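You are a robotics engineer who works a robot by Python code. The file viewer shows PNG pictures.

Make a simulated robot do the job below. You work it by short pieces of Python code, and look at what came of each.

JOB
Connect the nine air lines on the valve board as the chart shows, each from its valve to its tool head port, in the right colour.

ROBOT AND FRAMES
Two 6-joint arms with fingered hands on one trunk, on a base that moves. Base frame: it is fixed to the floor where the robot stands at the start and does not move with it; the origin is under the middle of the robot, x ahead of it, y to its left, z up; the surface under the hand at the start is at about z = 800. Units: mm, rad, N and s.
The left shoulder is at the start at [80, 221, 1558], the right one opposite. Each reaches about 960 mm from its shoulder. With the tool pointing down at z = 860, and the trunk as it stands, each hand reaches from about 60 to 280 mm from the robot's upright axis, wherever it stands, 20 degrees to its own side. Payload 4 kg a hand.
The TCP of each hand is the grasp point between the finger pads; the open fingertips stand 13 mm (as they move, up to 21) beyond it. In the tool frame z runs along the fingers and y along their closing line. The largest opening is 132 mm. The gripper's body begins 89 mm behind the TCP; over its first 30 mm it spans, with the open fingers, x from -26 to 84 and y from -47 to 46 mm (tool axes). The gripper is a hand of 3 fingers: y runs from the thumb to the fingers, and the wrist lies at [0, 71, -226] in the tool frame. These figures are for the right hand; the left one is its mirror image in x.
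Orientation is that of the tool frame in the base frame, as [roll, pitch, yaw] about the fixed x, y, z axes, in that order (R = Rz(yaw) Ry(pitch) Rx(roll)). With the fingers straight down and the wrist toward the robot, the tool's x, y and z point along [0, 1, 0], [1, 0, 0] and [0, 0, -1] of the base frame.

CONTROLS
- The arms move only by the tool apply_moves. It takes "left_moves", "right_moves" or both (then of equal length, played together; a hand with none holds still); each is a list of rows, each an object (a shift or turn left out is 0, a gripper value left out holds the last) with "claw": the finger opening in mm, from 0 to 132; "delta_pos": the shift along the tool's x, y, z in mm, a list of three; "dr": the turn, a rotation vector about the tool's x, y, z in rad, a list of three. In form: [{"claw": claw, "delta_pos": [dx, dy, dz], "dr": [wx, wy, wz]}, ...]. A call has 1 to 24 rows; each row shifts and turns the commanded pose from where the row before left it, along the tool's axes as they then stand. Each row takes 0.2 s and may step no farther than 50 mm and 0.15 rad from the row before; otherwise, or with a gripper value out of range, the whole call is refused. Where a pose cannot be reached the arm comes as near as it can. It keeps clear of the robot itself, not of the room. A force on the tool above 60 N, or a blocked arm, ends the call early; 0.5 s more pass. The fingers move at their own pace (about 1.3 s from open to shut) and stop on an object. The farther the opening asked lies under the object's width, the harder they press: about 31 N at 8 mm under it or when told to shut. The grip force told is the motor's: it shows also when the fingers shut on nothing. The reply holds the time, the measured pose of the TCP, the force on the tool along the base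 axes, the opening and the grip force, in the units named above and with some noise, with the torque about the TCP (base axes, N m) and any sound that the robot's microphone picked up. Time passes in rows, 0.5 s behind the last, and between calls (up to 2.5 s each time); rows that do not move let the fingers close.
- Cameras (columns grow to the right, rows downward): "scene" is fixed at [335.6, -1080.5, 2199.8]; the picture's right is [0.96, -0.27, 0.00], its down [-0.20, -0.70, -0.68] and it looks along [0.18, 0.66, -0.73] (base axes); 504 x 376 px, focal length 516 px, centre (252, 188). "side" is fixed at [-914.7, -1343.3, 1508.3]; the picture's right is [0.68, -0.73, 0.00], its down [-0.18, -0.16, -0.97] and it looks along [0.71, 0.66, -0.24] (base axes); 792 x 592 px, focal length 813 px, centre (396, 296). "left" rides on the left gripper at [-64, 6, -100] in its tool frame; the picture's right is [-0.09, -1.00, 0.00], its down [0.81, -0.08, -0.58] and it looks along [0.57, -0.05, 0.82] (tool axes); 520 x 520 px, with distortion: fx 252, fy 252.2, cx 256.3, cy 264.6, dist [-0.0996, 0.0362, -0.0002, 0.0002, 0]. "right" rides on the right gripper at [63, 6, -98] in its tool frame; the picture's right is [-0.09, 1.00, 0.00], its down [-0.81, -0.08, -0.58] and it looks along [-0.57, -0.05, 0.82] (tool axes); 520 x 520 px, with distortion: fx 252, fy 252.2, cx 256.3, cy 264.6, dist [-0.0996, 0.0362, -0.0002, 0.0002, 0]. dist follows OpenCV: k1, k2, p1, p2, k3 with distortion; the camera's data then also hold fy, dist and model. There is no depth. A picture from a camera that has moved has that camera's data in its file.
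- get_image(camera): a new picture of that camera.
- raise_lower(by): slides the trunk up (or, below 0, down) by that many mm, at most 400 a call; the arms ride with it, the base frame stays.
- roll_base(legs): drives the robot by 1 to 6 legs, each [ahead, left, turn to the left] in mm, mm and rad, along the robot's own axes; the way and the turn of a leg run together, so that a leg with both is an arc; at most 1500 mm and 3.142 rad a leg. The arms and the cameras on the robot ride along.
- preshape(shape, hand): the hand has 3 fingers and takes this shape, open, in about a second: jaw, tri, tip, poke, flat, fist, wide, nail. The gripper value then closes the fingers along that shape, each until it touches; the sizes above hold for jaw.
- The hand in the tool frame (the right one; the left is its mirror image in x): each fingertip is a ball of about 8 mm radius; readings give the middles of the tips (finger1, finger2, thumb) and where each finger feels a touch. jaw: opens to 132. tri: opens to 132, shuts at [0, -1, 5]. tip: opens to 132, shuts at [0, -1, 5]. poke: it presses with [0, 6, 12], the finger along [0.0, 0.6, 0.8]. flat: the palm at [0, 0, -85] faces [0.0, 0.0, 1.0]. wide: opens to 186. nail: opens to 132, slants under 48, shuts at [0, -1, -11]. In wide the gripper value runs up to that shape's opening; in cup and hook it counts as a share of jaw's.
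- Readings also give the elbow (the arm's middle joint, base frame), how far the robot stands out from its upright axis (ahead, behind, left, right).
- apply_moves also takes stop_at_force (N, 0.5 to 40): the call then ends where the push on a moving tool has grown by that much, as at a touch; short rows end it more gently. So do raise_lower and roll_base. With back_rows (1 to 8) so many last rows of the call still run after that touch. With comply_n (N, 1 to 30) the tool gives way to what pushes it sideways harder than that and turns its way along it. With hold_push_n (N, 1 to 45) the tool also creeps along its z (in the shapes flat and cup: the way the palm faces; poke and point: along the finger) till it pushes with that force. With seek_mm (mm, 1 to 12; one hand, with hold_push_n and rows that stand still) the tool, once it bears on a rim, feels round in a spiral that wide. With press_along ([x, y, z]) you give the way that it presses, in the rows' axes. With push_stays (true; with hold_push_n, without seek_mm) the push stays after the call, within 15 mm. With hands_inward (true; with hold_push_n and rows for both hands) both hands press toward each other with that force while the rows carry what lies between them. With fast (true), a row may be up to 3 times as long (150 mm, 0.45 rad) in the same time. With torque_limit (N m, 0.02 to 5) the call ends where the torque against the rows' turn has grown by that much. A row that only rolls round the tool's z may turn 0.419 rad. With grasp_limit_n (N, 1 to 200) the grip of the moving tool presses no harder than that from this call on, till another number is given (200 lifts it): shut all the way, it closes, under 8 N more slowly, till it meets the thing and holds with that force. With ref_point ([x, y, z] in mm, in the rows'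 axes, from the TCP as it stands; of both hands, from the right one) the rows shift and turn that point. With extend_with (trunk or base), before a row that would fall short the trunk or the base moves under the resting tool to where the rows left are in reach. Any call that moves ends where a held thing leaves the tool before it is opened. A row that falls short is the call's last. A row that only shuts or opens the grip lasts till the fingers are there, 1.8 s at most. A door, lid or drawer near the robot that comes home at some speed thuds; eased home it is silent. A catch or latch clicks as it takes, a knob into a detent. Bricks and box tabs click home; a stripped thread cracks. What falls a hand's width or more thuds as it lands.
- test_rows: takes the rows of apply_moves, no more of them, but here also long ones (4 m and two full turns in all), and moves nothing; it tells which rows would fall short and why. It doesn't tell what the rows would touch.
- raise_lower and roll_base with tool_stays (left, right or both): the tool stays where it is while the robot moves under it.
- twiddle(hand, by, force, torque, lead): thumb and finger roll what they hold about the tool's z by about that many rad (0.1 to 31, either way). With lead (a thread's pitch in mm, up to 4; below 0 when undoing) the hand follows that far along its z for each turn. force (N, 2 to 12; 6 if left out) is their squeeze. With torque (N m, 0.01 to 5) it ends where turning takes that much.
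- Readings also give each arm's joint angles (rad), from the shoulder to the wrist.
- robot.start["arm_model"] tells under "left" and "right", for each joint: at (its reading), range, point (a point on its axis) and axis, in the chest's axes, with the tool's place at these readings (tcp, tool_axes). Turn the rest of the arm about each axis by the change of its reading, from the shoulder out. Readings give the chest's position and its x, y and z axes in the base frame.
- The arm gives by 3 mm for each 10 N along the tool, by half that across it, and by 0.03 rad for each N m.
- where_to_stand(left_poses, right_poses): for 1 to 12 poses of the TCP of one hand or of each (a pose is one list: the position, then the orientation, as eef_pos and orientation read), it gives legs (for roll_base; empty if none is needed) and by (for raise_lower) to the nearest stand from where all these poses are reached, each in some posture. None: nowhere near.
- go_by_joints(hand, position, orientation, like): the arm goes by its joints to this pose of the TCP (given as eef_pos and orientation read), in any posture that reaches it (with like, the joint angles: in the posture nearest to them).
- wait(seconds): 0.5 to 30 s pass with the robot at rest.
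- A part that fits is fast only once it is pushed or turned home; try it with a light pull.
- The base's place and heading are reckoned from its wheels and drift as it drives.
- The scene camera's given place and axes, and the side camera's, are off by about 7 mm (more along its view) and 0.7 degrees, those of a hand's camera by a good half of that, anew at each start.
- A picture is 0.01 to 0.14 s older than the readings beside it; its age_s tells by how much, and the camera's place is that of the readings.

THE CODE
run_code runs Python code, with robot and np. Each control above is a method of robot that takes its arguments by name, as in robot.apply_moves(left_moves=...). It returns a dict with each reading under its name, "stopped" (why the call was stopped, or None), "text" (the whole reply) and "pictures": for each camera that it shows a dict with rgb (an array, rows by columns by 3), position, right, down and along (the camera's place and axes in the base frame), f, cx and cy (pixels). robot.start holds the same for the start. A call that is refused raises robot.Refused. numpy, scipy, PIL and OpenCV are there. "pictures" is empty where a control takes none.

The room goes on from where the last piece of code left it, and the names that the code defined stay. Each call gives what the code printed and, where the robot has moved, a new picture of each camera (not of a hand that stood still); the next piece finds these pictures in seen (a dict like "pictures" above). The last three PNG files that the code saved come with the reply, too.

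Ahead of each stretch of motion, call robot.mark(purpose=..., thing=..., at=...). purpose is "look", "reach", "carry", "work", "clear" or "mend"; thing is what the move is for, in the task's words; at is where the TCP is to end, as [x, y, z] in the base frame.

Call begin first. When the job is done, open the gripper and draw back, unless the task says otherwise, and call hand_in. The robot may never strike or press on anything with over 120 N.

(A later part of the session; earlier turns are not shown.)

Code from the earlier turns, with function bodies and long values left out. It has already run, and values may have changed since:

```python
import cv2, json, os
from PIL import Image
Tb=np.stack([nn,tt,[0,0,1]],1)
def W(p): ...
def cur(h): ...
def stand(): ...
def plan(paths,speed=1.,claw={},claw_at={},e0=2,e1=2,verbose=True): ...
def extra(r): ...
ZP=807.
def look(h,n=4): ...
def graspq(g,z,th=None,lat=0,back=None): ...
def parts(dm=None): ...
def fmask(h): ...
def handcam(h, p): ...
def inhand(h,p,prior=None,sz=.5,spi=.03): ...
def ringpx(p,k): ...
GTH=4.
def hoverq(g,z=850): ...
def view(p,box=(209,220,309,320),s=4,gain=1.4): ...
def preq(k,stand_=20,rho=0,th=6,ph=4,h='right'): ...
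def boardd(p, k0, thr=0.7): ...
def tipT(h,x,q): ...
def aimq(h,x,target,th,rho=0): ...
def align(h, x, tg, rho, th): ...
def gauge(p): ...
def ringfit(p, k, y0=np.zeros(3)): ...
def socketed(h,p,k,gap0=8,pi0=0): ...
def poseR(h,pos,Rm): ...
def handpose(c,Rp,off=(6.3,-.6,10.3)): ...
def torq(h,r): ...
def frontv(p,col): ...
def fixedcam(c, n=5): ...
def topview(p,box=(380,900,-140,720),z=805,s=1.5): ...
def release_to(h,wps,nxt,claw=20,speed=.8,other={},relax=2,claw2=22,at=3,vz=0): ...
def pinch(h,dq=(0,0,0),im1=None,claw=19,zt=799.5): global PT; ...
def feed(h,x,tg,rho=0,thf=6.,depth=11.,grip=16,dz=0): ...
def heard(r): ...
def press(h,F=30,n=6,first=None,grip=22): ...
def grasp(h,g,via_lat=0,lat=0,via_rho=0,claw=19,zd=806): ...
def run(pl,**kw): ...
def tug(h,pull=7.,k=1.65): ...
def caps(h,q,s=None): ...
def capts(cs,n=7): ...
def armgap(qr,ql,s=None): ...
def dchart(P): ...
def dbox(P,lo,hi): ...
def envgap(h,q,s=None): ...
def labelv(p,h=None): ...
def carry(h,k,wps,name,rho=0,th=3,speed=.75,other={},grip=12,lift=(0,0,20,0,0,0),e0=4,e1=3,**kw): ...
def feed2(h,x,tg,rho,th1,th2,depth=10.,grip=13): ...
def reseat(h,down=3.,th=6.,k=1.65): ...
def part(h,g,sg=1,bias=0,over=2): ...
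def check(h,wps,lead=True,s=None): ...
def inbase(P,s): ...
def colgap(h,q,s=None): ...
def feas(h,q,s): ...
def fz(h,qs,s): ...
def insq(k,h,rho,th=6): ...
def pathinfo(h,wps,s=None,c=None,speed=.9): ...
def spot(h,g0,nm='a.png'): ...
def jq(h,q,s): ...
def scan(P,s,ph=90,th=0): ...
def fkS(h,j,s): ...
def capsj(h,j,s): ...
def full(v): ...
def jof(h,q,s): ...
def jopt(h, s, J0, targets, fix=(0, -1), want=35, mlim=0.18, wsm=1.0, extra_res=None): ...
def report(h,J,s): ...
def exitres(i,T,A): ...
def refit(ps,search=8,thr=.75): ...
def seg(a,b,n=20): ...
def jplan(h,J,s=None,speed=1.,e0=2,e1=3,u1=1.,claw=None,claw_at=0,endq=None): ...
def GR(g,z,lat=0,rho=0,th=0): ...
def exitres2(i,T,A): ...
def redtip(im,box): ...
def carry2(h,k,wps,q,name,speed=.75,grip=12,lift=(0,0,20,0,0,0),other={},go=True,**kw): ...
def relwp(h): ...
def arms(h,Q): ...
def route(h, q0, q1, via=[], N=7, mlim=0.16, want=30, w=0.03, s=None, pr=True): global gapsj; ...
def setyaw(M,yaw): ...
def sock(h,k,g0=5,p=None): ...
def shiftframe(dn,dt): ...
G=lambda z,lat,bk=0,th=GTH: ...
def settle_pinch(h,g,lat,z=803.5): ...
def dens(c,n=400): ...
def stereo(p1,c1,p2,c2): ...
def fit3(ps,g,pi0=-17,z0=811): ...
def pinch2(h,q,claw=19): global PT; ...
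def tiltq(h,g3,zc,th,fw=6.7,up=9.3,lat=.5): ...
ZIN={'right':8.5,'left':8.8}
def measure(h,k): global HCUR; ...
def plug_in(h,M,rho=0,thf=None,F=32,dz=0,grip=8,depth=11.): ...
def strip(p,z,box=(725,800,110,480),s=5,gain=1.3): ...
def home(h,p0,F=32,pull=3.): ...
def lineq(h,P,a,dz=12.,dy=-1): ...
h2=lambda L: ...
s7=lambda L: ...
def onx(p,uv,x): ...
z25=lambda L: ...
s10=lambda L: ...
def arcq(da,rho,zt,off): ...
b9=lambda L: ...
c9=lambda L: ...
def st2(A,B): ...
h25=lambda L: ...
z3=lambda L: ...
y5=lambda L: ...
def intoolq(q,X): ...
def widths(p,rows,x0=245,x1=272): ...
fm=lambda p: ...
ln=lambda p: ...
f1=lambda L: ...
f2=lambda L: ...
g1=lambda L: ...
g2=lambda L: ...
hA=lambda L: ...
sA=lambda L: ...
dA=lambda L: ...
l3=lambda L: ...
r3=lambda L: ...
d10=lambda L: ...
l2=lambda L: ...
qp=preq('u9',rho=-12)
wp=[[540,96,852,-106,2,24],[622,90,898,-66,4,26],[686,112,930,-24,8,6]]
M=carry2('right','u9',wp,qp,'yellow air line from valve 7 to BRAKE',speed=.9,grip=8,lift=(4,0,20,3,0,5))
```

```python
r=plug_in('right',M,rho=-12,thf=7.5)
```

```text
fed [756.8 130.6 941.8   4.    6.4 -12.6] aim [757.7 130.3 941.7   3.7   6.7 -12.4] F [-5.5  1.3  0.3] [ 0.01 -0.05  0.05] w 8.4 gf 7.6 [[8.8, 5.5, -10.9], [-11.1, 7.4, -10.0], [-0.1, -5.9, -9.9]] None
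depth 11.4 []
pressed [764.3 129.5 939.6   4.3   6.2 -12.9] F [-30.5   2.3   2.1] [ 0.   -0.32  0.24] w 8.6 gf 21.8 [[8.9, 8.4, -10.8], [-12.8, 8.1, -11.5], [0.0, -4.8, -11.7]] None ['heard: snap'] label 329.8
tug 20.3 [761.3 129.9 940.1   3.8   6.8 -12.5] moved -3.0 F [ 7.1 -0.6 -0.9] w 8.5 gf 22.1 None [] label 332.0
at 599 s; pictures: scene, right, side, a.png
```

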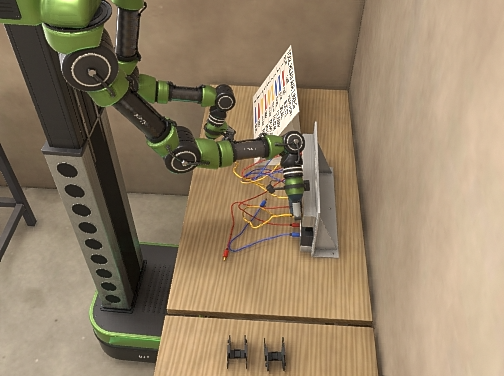

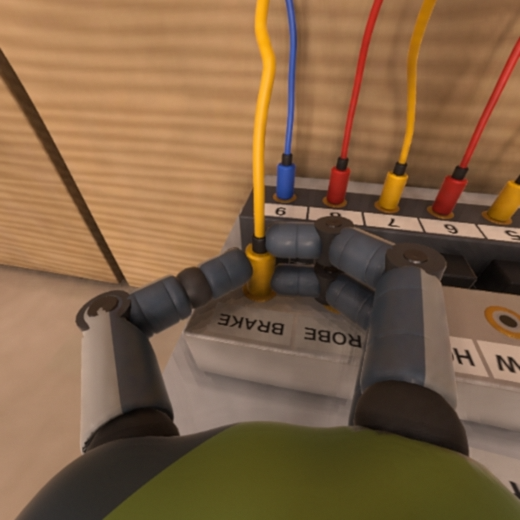

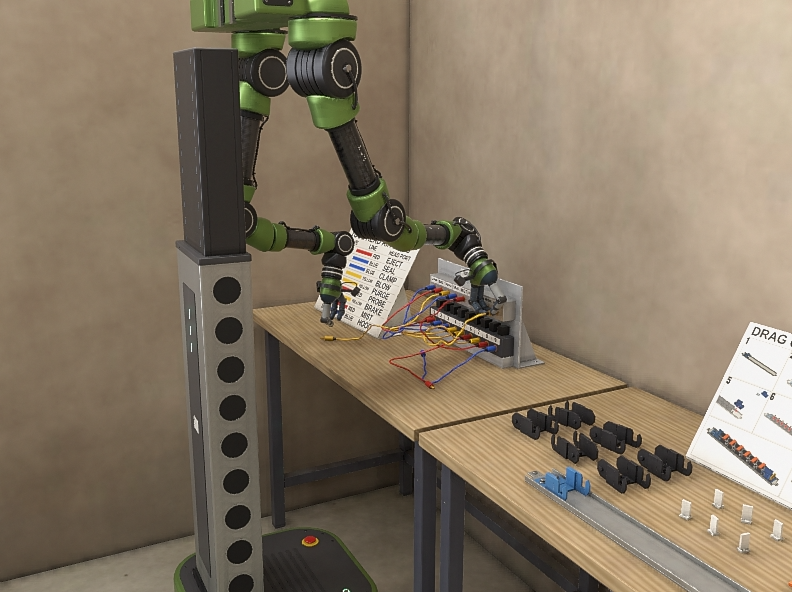

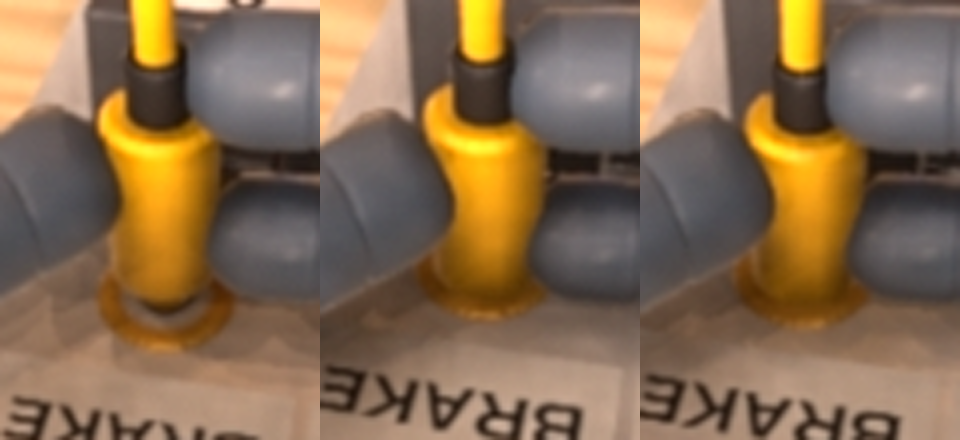

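```python
wps=[np.array(x,float) for x in ([705,100,972,-12,6,4],[640,80,925,-62,4,24],[585,118,868,-118,2,16])]
Q=pathinfo('right',[relwp('right')]+wps,speed=.9); print(arms('right',Q))
```

```text
margin [0.31, 0.25, 0.21, 0.18, 0.14, 0.12, 0.11, 0.11, 0.12, 0.13, 0.15, 0.16, 0.16, 0.16, 0.16, 0.17, 0.18, 0.19, 0.2, 0.21, 0.22]
env [9, 23, 36, 48, 58, 66, 73, 77, 81, 85, 90, 96, 102, 108, 114, 120, 126, 131, 136, 140, 142]
col [170, 168, 168, 167, 166, 166, 164, 155, 146, 136, 127, 120, 115, 112, 109, 108, 109, 110, 112, 114, 115]
(228, 'wrist', 'wrist')
at 599 s; pictures: none, as the robot has not moved
```

```python
r=release_to('right',wps,'blue air line from valve 9: draw its plug out from under the other lines',claw=20,relax=4,speed=.9,claw2=15,at=6); extra(r)
pB=look('right',6); print(cur('right').round(1)); sc=fixedcam('scene',10); sd2=fixedcam('side',10)
Image.fromarray(np.hstack([cv2.resize(np.clip(pB['rgb']*1.15,0,255).astype(np.uint8),(780,780),interpolation=cv2.INTER_CUBIC),cv2.resize(sd2['rgb'][280:410,375:505],(780,780),interpolation=cv2.INTER_CUBIC)])).save('a.png')
Image.fromarray(cv2.resize(sc['rgb'][150:280,195:325],(910,910),interpolation=cv2.INTER_CUBIC)).save('b.png')
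```

```text
right rows 22 margins [0.32, 0.26, 0.22, 0.18, 0.15, 0.12, 0.11, 0.11, 0.11, 0.13, 0.15, 0.16, 0.16, 0.16, 0.16, 0.17, 0.18, 0.19, 0.2, 0.21, 0.22, 0.22]
  > right joints allow a turn about the tool's z of: [2.094, -3.84]
[ 586.9  117.6  868.9 -118.     2.1   16. ]
at 605 s; pictures: scene, right, side, a.png, b.png
```

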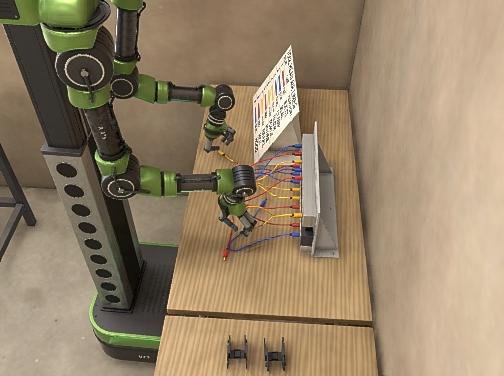

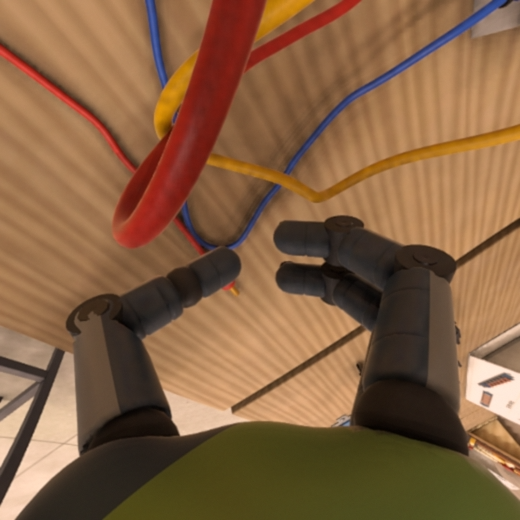

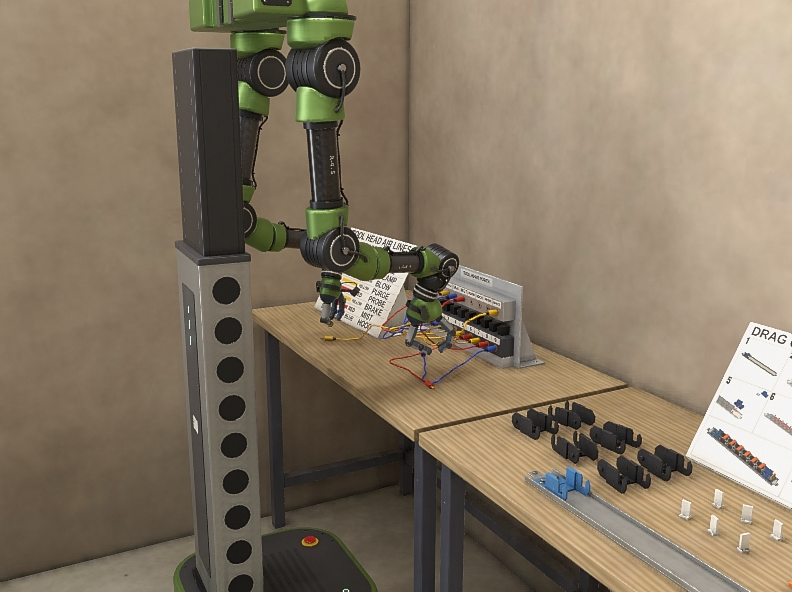

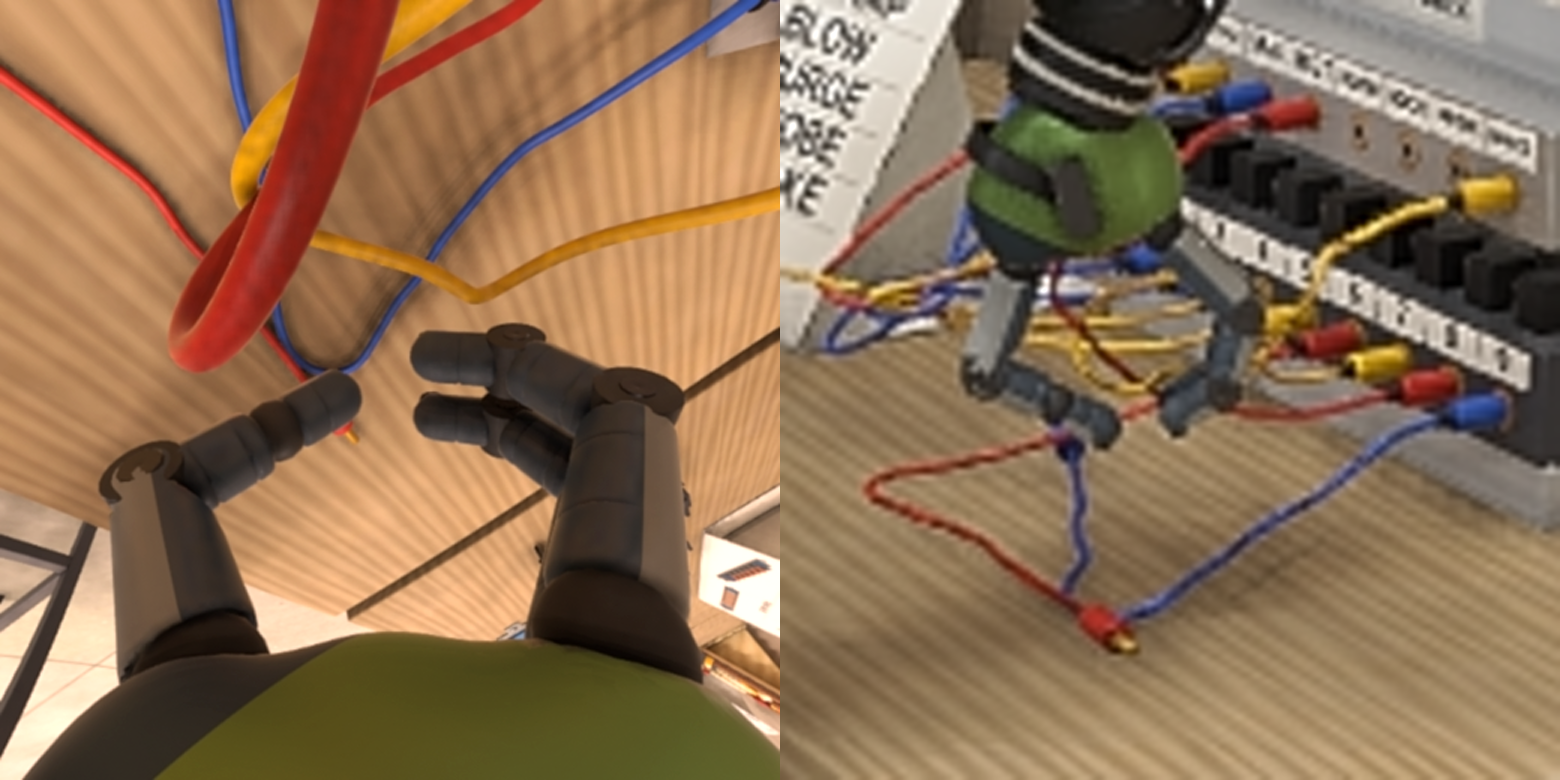

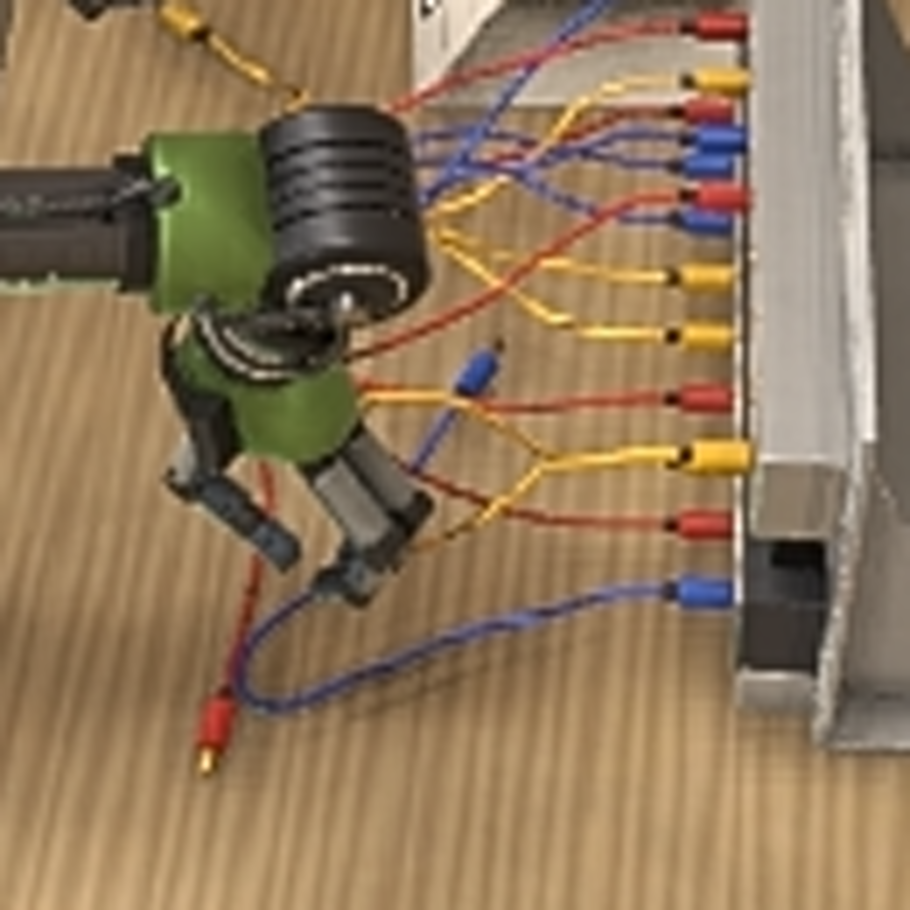

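```python
k15=lambda L:[(x/1.5-.17,y/1.5-.17) for x,y in L]; d6=lambda L:[(375+(x-780)/6-.42,280+y/6-.42) for x,y in L]; s7=lambda L:[(195+x/7-.43,150+y/7-.43) for x,y in L]
Bf=stereo(pB,k15([(690,45),(610,100),(530,145),(480,190),(440,250),(405,295),(380,335),(355,366),(325,372)]),sd2,d6([(1440,420),(1390,440),(1330,485),(1270,520),(1210,565),(1160,605),(1130,615),(1090,612)])); print(Bf)
print(stereo(pB,k15([(690,45),(610,100),(530,145),(480,190),(440,250),(405,295),(380,335),(355,366),(325,372),(295,355),(277,320)]),sc,s7([(660,591),(610,597),(540,620),(470,635),(400,668),(330,697),(280,708),(250,698),(240,670),(260,632),(310,595)])))
Y2s=stereo(pB,k15([(775,203),(690,218),(600,238),(530,268),(482,296),(420,268),(360,253),(315,240)]),sc,s7([(670,457),(610,460),(550,465),(520,492),(480,522),(440,540),(410,548),(380,548)])); print(Y2s)
```

```text
[[728.2 133.8 847.4   0.3]
 [707.1 132.3 837.9   0.2]
 [681.3 132.4 825.6   0.1]
 [658.6 128.  820.2   0. ]
 [633.3 115.9 816.6   0.2]
 [610.1 105.5 810.1   0.2]
 [588.6  94.3 806.2   0.1]
 [568.3  88.2 805.4   0.4]
 [554.5  96.6 805.5   0. ]]
[[728.8 133.4 846.5   0.2]
 [708.9 131.5 835.9   0.4]
 [683.6 131.  822.    0.4]
 [660.1 126.7 816.8   0.5]
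 [634.4 113.4 811.3   0. ]
 [610.5 102.6 804.5   0.3]
 [588.5  92.2 802.5   0.4]
 [575.9 113.3 845.8   0.2]
 [554.8  97.2 806.5   0.2]
 [551.5 114.  804.7   3.4]
 [551.4 127.1 786.3   0.2]]
[[675.4 127.7 916.9   0.1]
 [667.5 128.  906.2   0.3]
 [654.1 128.3 892.7   0.3]
 [638.4 127.2 883.3   0. ]
 [623.9 126.5 879.2   0.2]
 [615.8 138.4 864.1   1.6]
 [609.7 149.3 850.   12.6]
 [604.8 158.6 839.2  21.3]]
at 605 s; pictures: none, as the robot has not moved
```

```python
qh=hoverq((541,69,-96),846)+[0,0,0,0,0,12]
pathinfo('right',[qh],speed=.6); print(feas('right',graspq(np.array([541,69,ZP,-96]),800,th=GTH),stand()),feas('right',graspq(np.array([515,69,ZP,-104]),800,th=GTH),stand()))
robot.mark(purpose='reach',thing='red air line from valve 6: its free plug',at=W([541,76,800]).tolist())
r=run(plan({'right':[qh]},speed=.6,e0=2,e1=2,claw={'right':19},verbose=False)); extra(r)
g,p=spot('right',(541,69,-96))
```

```text
margin [0.21, 0.19, 0.17, 0.16, 0.15, 0.14, 0.14]
env [142, 147, 154, 162, 170, 175, 178]
col [116, 114, 111, 108, 106, 104, 103]
(np.float64(0.12), 126, 152) (np.float64(0.12), 150, 133)
  > right joints allow a turn about the tool's z of: [2.443, -3.316]
hand [540.5  77.5 846.2 -96.    3.7  12.1] plug [538.3  74.1 807.  -97. ] 0.16 77
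at 607 s; pictures: scene, right, side, a.png
```

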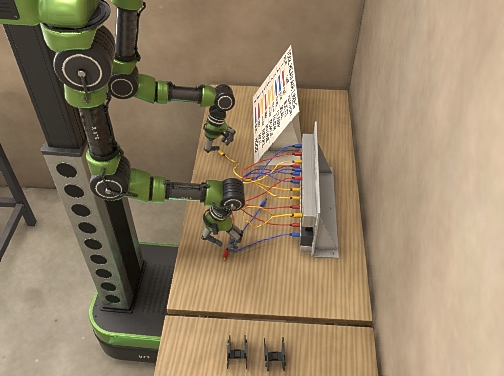

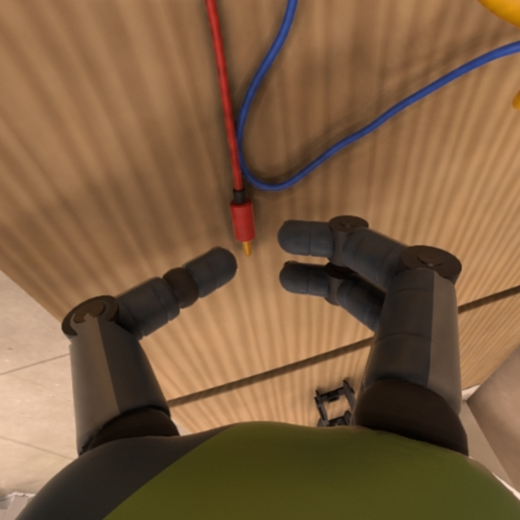

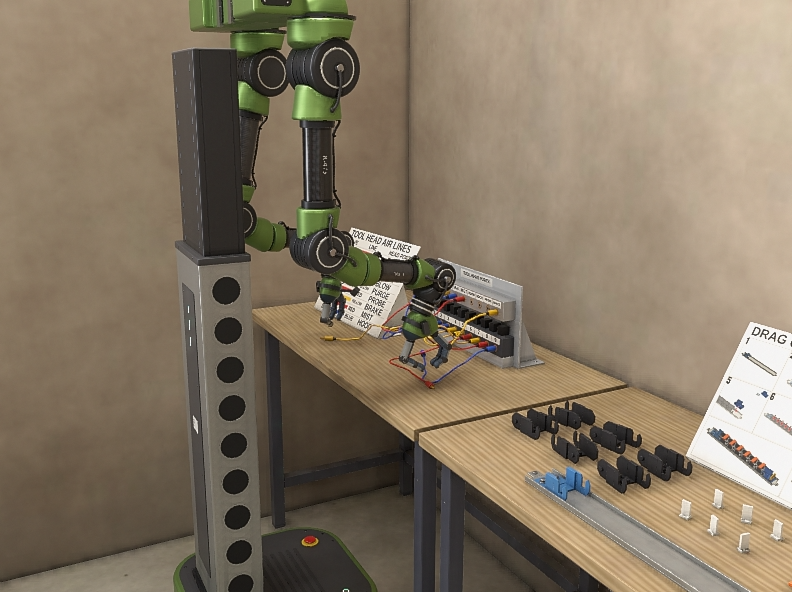

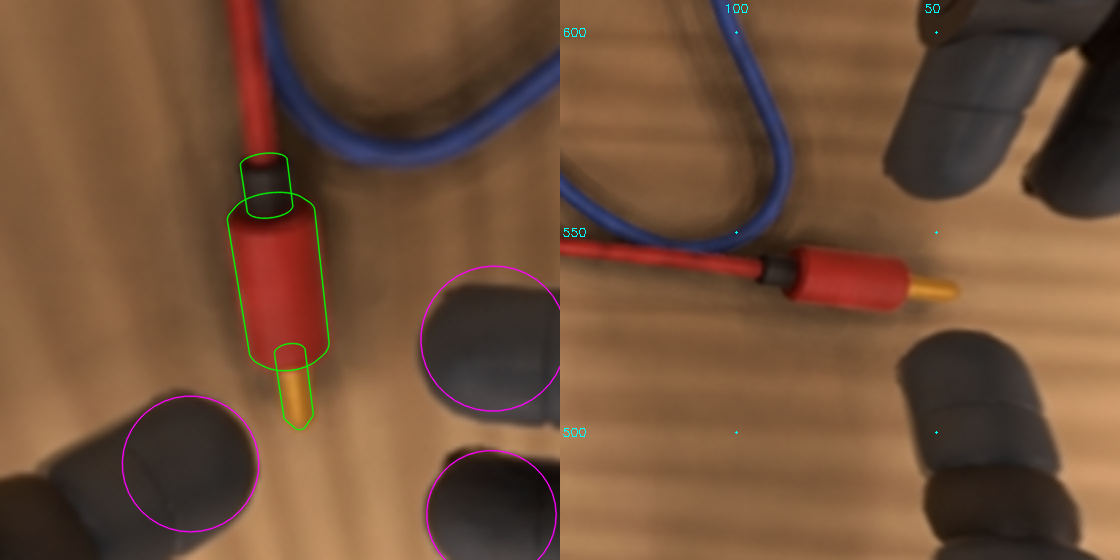

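```python
def gq(n,t,ph,z,back): return graspq(np.array([n,t,ZP,ph]),z,th=GTH,back=back)
w=[gq(538.3,74.1,-97,822,-8)+[0,0,0,0,0,4],gq(538.3,74.1,-97,804,-8),gq(523,75.5,-101,802.5,-5),gq(505,78.5,-106,802.5,0)]
pathinfo('right',w,speed=.4)
robot.mark(purpose='reach',thing='red air line from valve 6: draw its plug clear of the blue line',at=W(w[-1][:3]).tolist())
r=run(plan({'right':w[:2]},speed=.45,e0=1,e1=2,verbose=False)); extra(r); F=Tb.T@np.array(r['right_wrist_force']); print(cur('right').round(1),F.round(1))
if np.abs(F).max()<4:
    r=run(plan({'right':w[2:]},speed=.35,e0=1,e1=2,verbose=False)); extra(r)
    g,p=spot('right',(509,78,-106))
```

```text
margin [0.13, 0.11, 0.1, 0.09, 0.1, 0.11, 0.11, 0.11, 0.12]
env [179, 177, 164, 148, 132, 142, 153, 159, 162]
col [104, 109, 119, 131, 147, 139, 131, 125, 123]
  > right joints allow a turn about the tool's z of: [2.618, -3.316]
[536.   65.1 804.1 -97.3   4.1   0. ] [-0.  -0.5  1.1]
  > right joints allow a turn about the tool's z of: [2.443, -3.491]
hand [ 506.1   78.8  802.2 -105.8    4.    -0.1] plug [ 510.9   85.5  807.  -111.8] 0.37 100
at 610 s; pictures: scene, right, side, a.png
```

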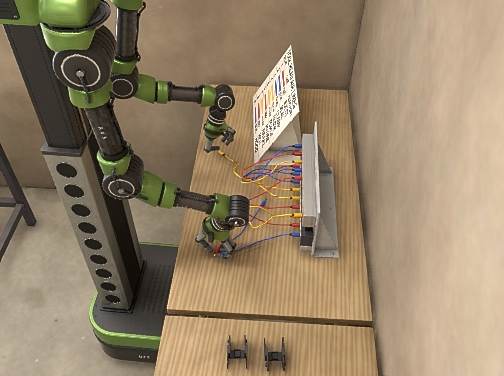

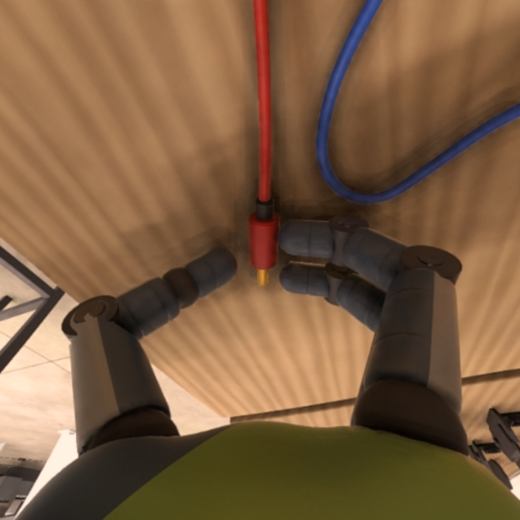

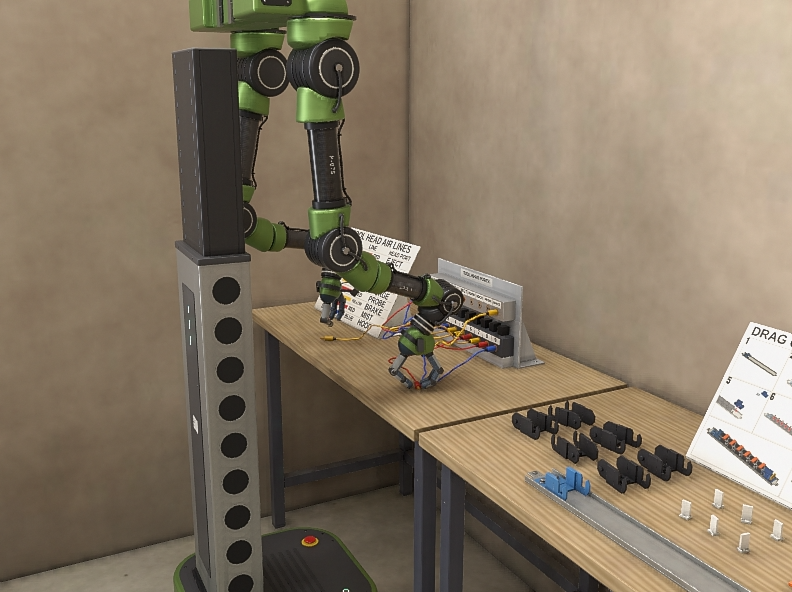

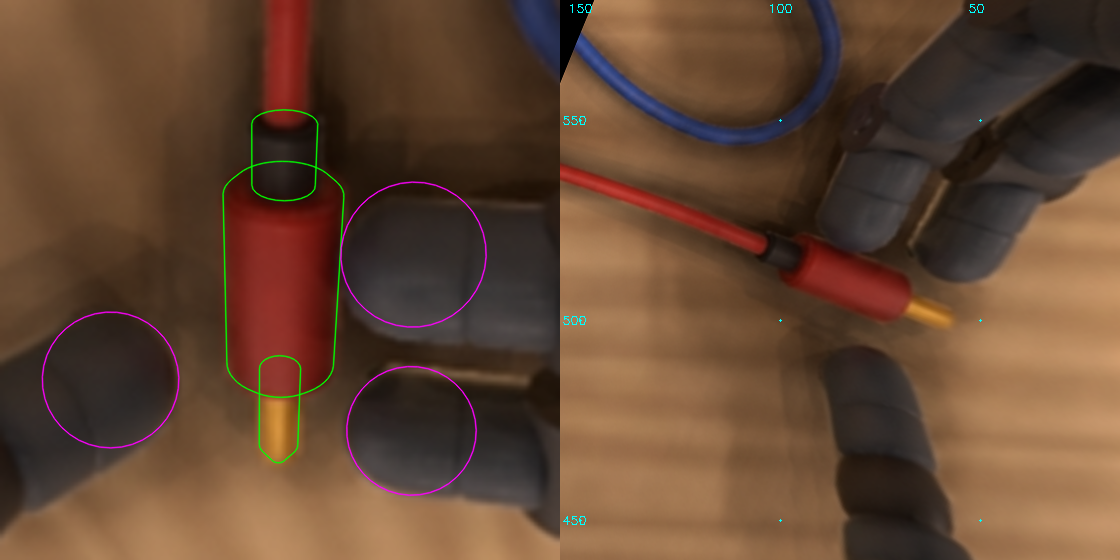

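```python
ZIN['right']=8.5
ok=settle_pinch('right',g,.5,z=802); print(ok)
```

```text
> right joints allow a turn about the tool's z of: [2.269, -3.665]
[ 512.4   92.9  801.2 -112.     4.1   -0.3] [ 511.2   87.4  807.  -112.1] 0.55 [2. 1. 0.]
stand z 798.2 F [-1.8, 1.0, 5.2] [None, None, [5.2, -17.4, -1.4]]
shut [ 515.6   92.3  798.1 -111.9    3.9    0.1] w 8.1 gf 8.1 F [-0.1, 0.6, 2.2] [[12.0, 10.7, -11.1], [-12.7, 11.7, -10.6], [0.5, -12.1, -13.0]] [[12.4, 4.8, -9.9], [-10.3, 6.0, -8.4], [0.3, -6.4, -9.4]] None
True
at 614 s; pictures: scene, right, side, a.png
```

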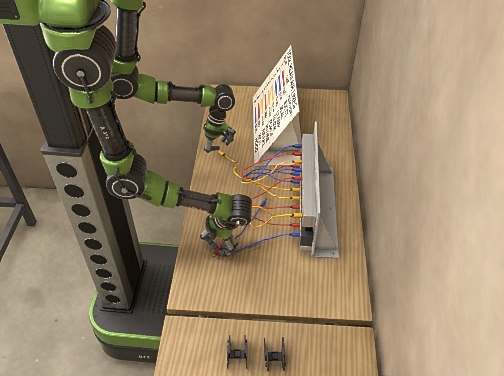

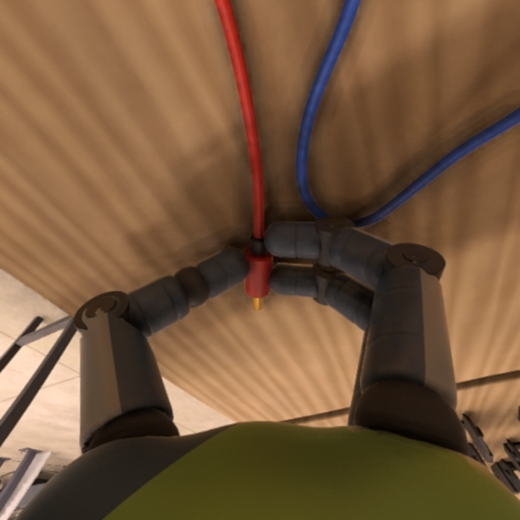

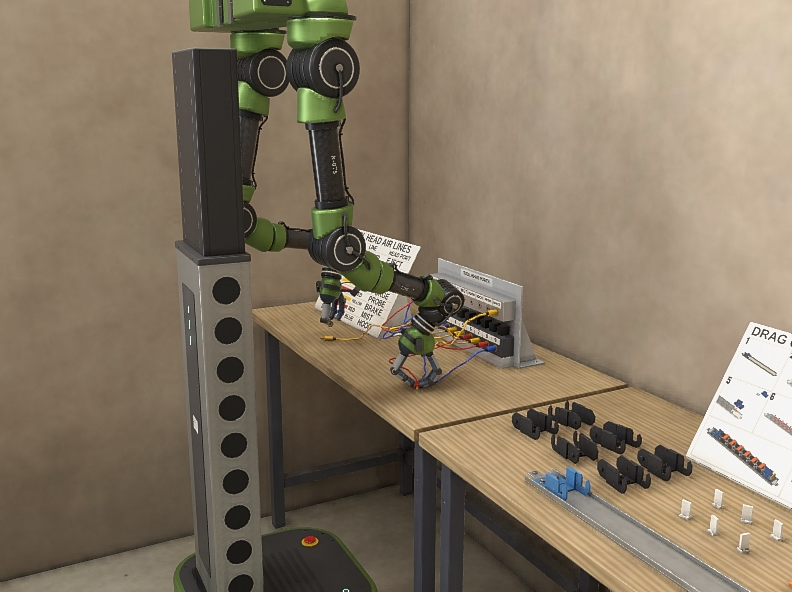

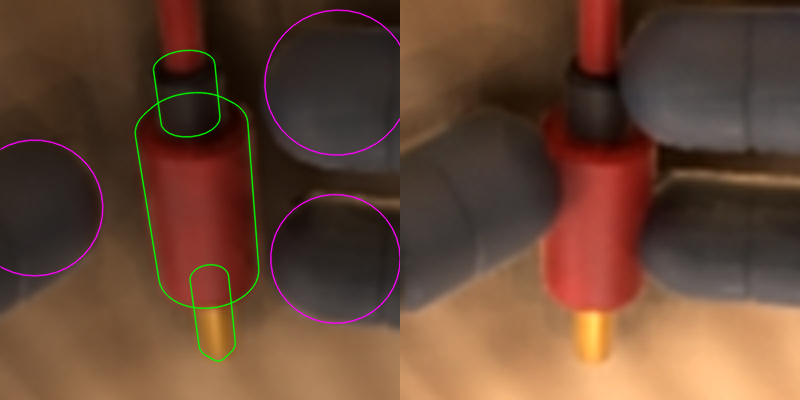

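```python
qp=preq('u8',rho=-7); print(qp)
wp=[[520,142,880,-82,8,26],[548,205,950,-48,14,38],[622,214,988,-20,14,28],[690,184,968,-2,10,6]]
carry2('right','u8',wp,qp,'red air line from valve 6 to PROBE',speed=.9,grip=8,lift=(-1,5,20,3,0,5),go=False)
```

```text
[726.916 170.907 940.351   4.      6.     -7.   ]
margin [0.16, 0.16, 0.18, 0.21, 0.24, 0.27, 0.3, 0.32, 0.34, 0.37, 0.38, 0.37, 0.33, 0.28, 0.23, 0.21, 0.19, 0.18, 0.19, 0.21, 0.24, 0.26, 0.28]
env [162, 178, 199, 206, 210, 213, 217, 219, 219, 219, 213, 204, 189, 172, 154, 136, 119, 104, 89, 73, 57, 46, 40]
col [121, 107, 98, 95, 98, 104, 112, 121, 128, 133, 132, 124, 113, 105, 103, 109, 118, 129, 142, 156, 164, 166, 166]
arms (195, 'wrist', 'wrist')
at 614 s; pictures: none, as the robot has not moved
```

```python
M=carry2('right','u8',wp,qp,'red air line from valve 6 to PROBE',speed=.9,grip=8,lift=(-1,5,20,3,0,5))
```

```text
margin [0.16, 0.16, 0.18, 0.21, 0.24, 0.27, 0.3, 0.32, 0.34, 0.37, 0.38, 0.37, 0.33, 0.28, 0.23, 0.21, 0.19, 0.18, 0.19, 0.21, 0.24, 0.26, 0.28]
env [162, 178, 199, 206, 210, 213, 217, 219, 219, 219, 213, 204, 189, 172, 154, 136, 119, 104, 89, 73, 57, 46, 40]
col [121, 107, 98, 95, 98, 104, 112, 121, 128, 133, 132, 124, 113, 105, 103, 109, 118, 129, 142, 156, 164, 166, 166]
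arms (195, 'wrist', 'wrist')
w 8.0 gf 7.7 F [-0.8, -0.3, 0.1] None
pose [725.8 172.5 938.8   3.7   5.8  -7.3] plug in hand [ 7.5 -1.2  8.5] [-6.6 -2.5] 0.67 64 free fit [ 8.2 -1.3  7.6] [-6.7 -1.8] board [-1.9  0.9 -0.5] {'u7': 0.95, 'u8': 0.93} tip-socket [-20.1  -1.3   0.7] touch [[12.0, 5.2, -10.2], [-11.3, 5.2, -9.4], [-1.4, -5.7, -11.7]]
at 619 s; pictures: scene, right, side, a.png
```

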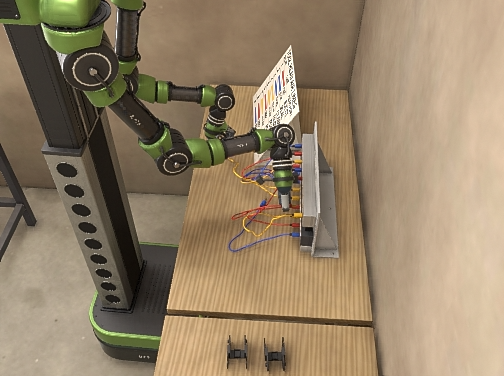

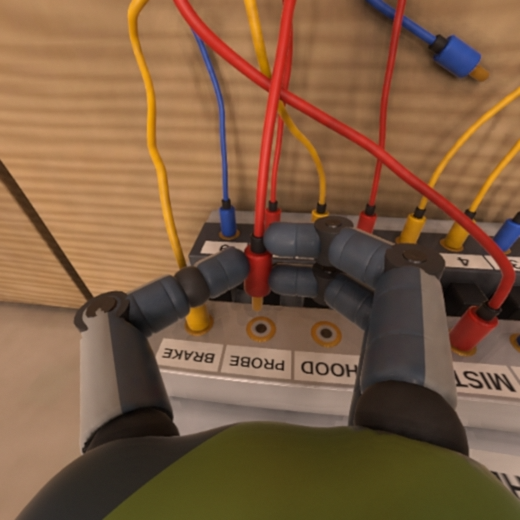

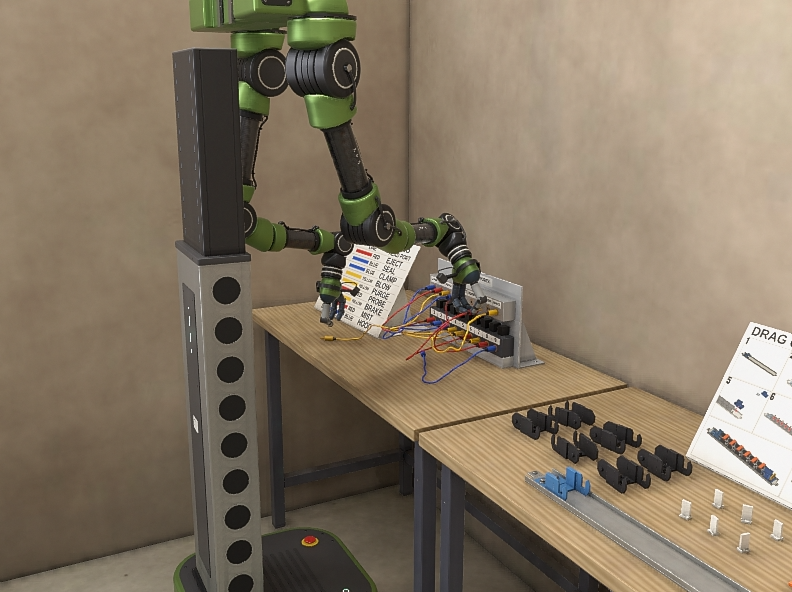

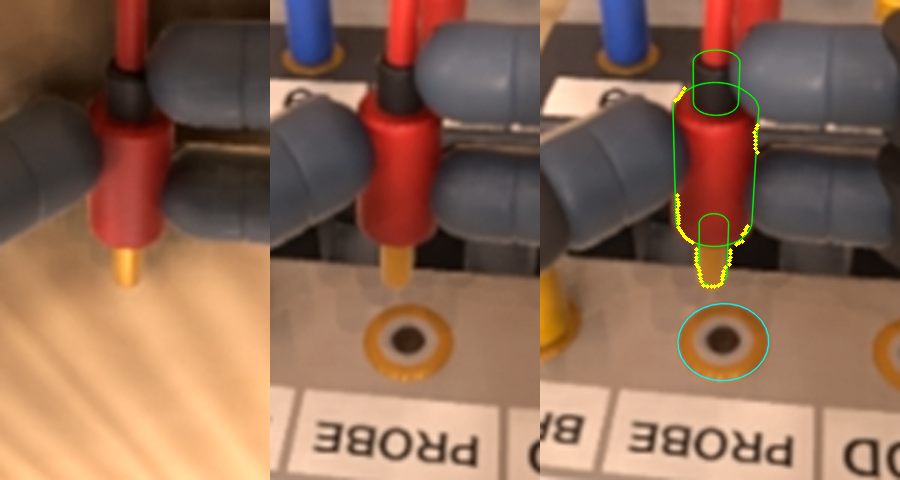

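```python
M2=setyaw(M,-5.8) if 'setyaw' in globals() else M
print(M2[0].round(2) if M2 is not None else None)
r=plug_in('right',M2 if M2 is not None else M,rho=-7,thf=4,dz=-.4)
```

```text
[ 7.54 -1.6   8.49 -0.1  -0.04]
fed [753.9 171.3 940.4   6.1   3.1  -7.1] aim [756.3 172.8 940.2   5.8   3.3  -7.4] F [-7.5  1.5  0.6] [ 0.03 -0.08  0.01] w 7.9 gf 8.2 [[11.8, 5.2, -9.4], [-10.6, 6.4, -9.6], [-1.5, -6.2, -11.3]] None
depth 9.0 []
pressed [762.  170.3 939.6   6.2   2.9  -7.3] F [-30.4   0.9   3.4] [-0.01 -0.19  0.08] w 8.3 gf 21.8 [[9.7, 6.0, -7.6], [-10.9, 6.7, -10.5], [-0.4, -5.1, -11.6]] None ['heard: snap'] label 330.4
tug 20.3 [756.9 172.1 940.3   6.1   3.6  -7.2] moved -5.0 F [5.3 0.9 2.2] w 7.3 gf 5.1 None [] label 302.5
at 625 s; pictures: scene, right, side, a.png
```

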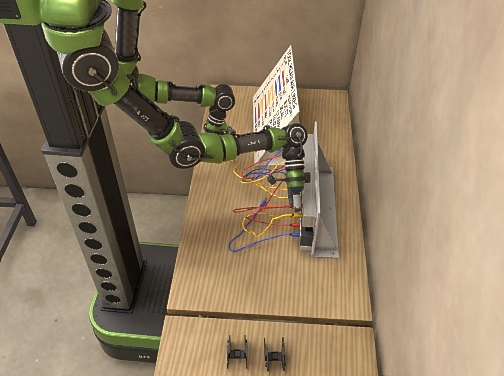

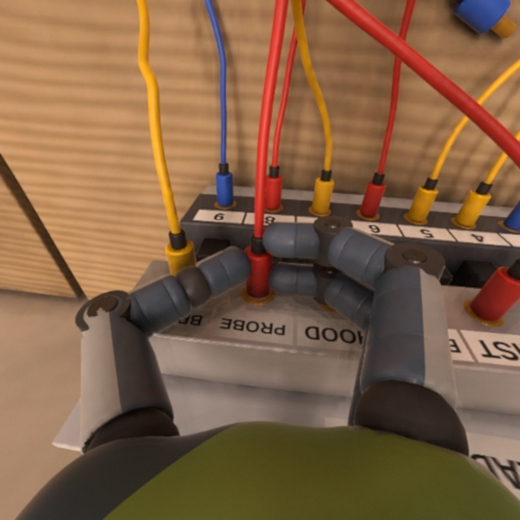

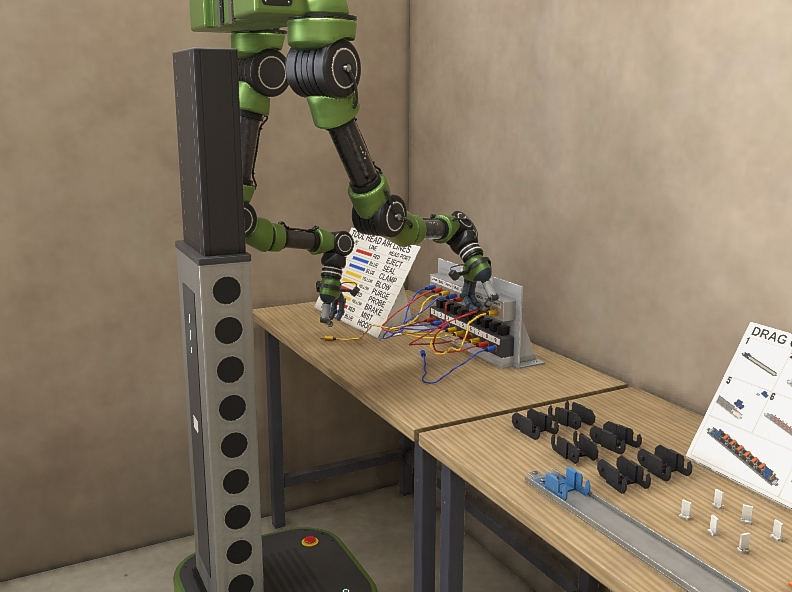

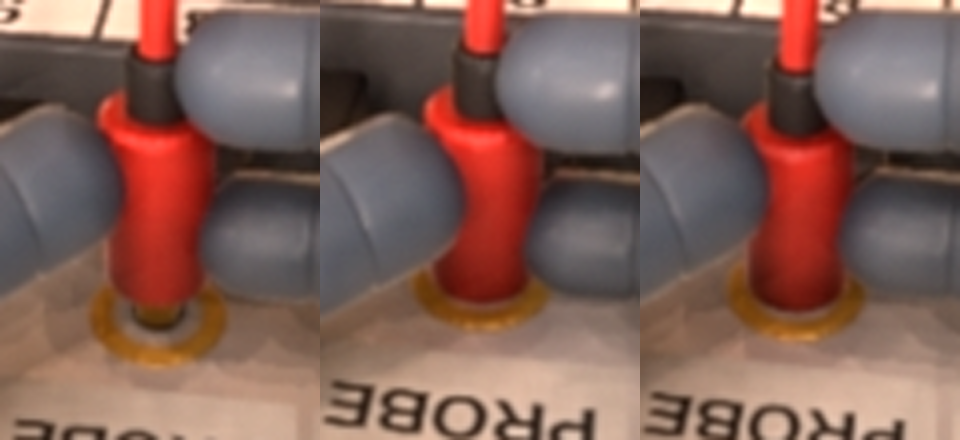

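```python
z=sock('right','u8',g0=1)
p=look('right',8)
Image.fromarray(strip(p,950,box=(725,800,110,310),s=6)).save('b.png')
```

```text
gap 0.1 yaw,pitch [ 0.2 11.1] mouth [ 0.   0.4 -4.5] 0.33 in tool [-13.2  -1.4  -1.7] hand [756.9 172.1 940.3   6.1   3.6  -7.2]
at 625 s; pictures: a.png, b.png
```

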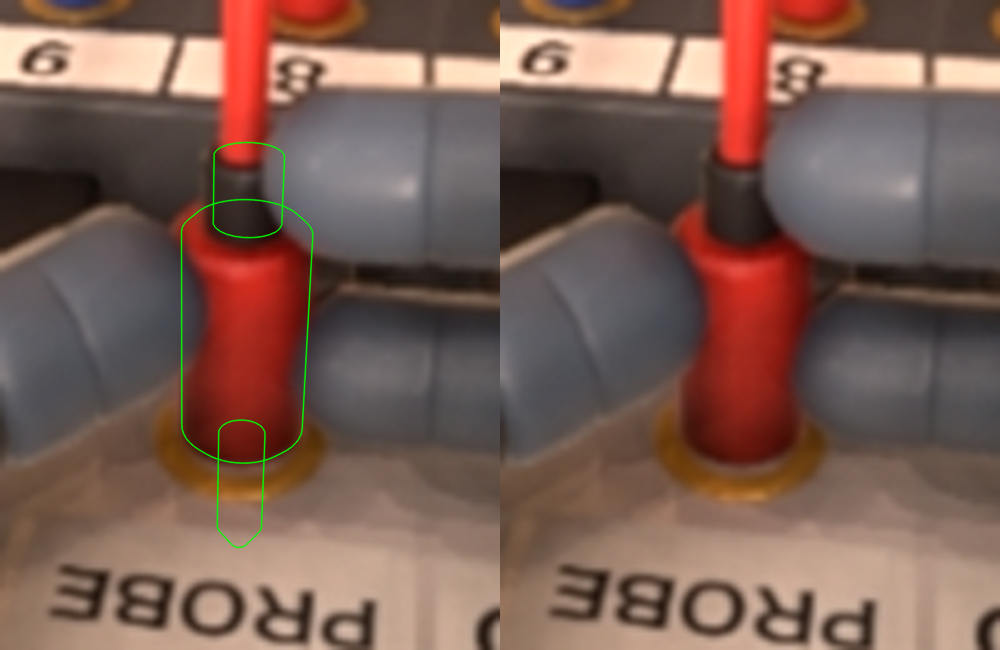

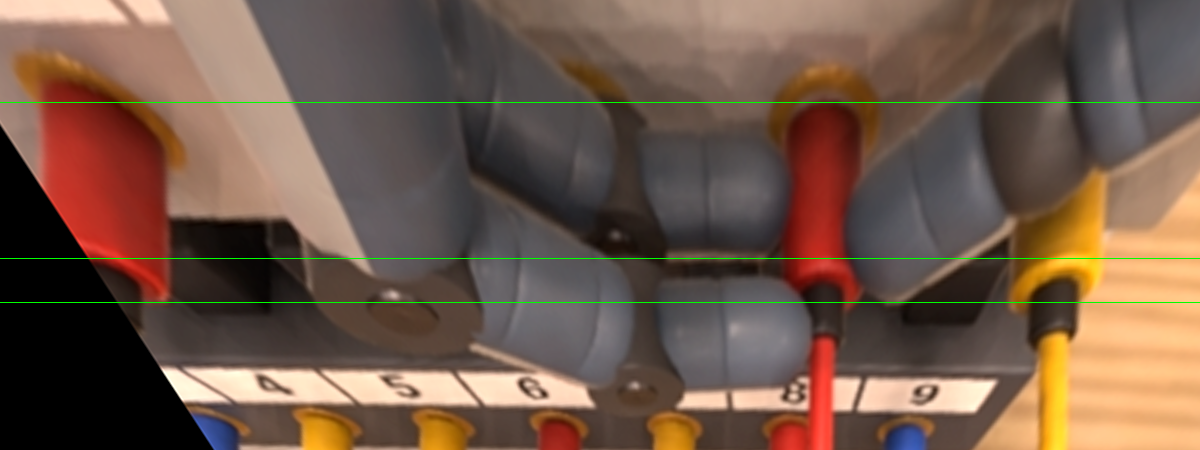

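```python
sc=fixedcam('scene',12); sd2=fixedcam('side',12)
Image.fromarray(np.hstack([cv2.resize(sc['rgb'][160:270,210:320],(880,880),interpolation=cv2.INTER_CUBIC),cv2.resize(sd2['rgb'][290:400,395:505],(880,880),interpolation=cv2.INTER_CUBIC)])).save('a.png')
```

```text
at 625 s; pictures: a.png
```

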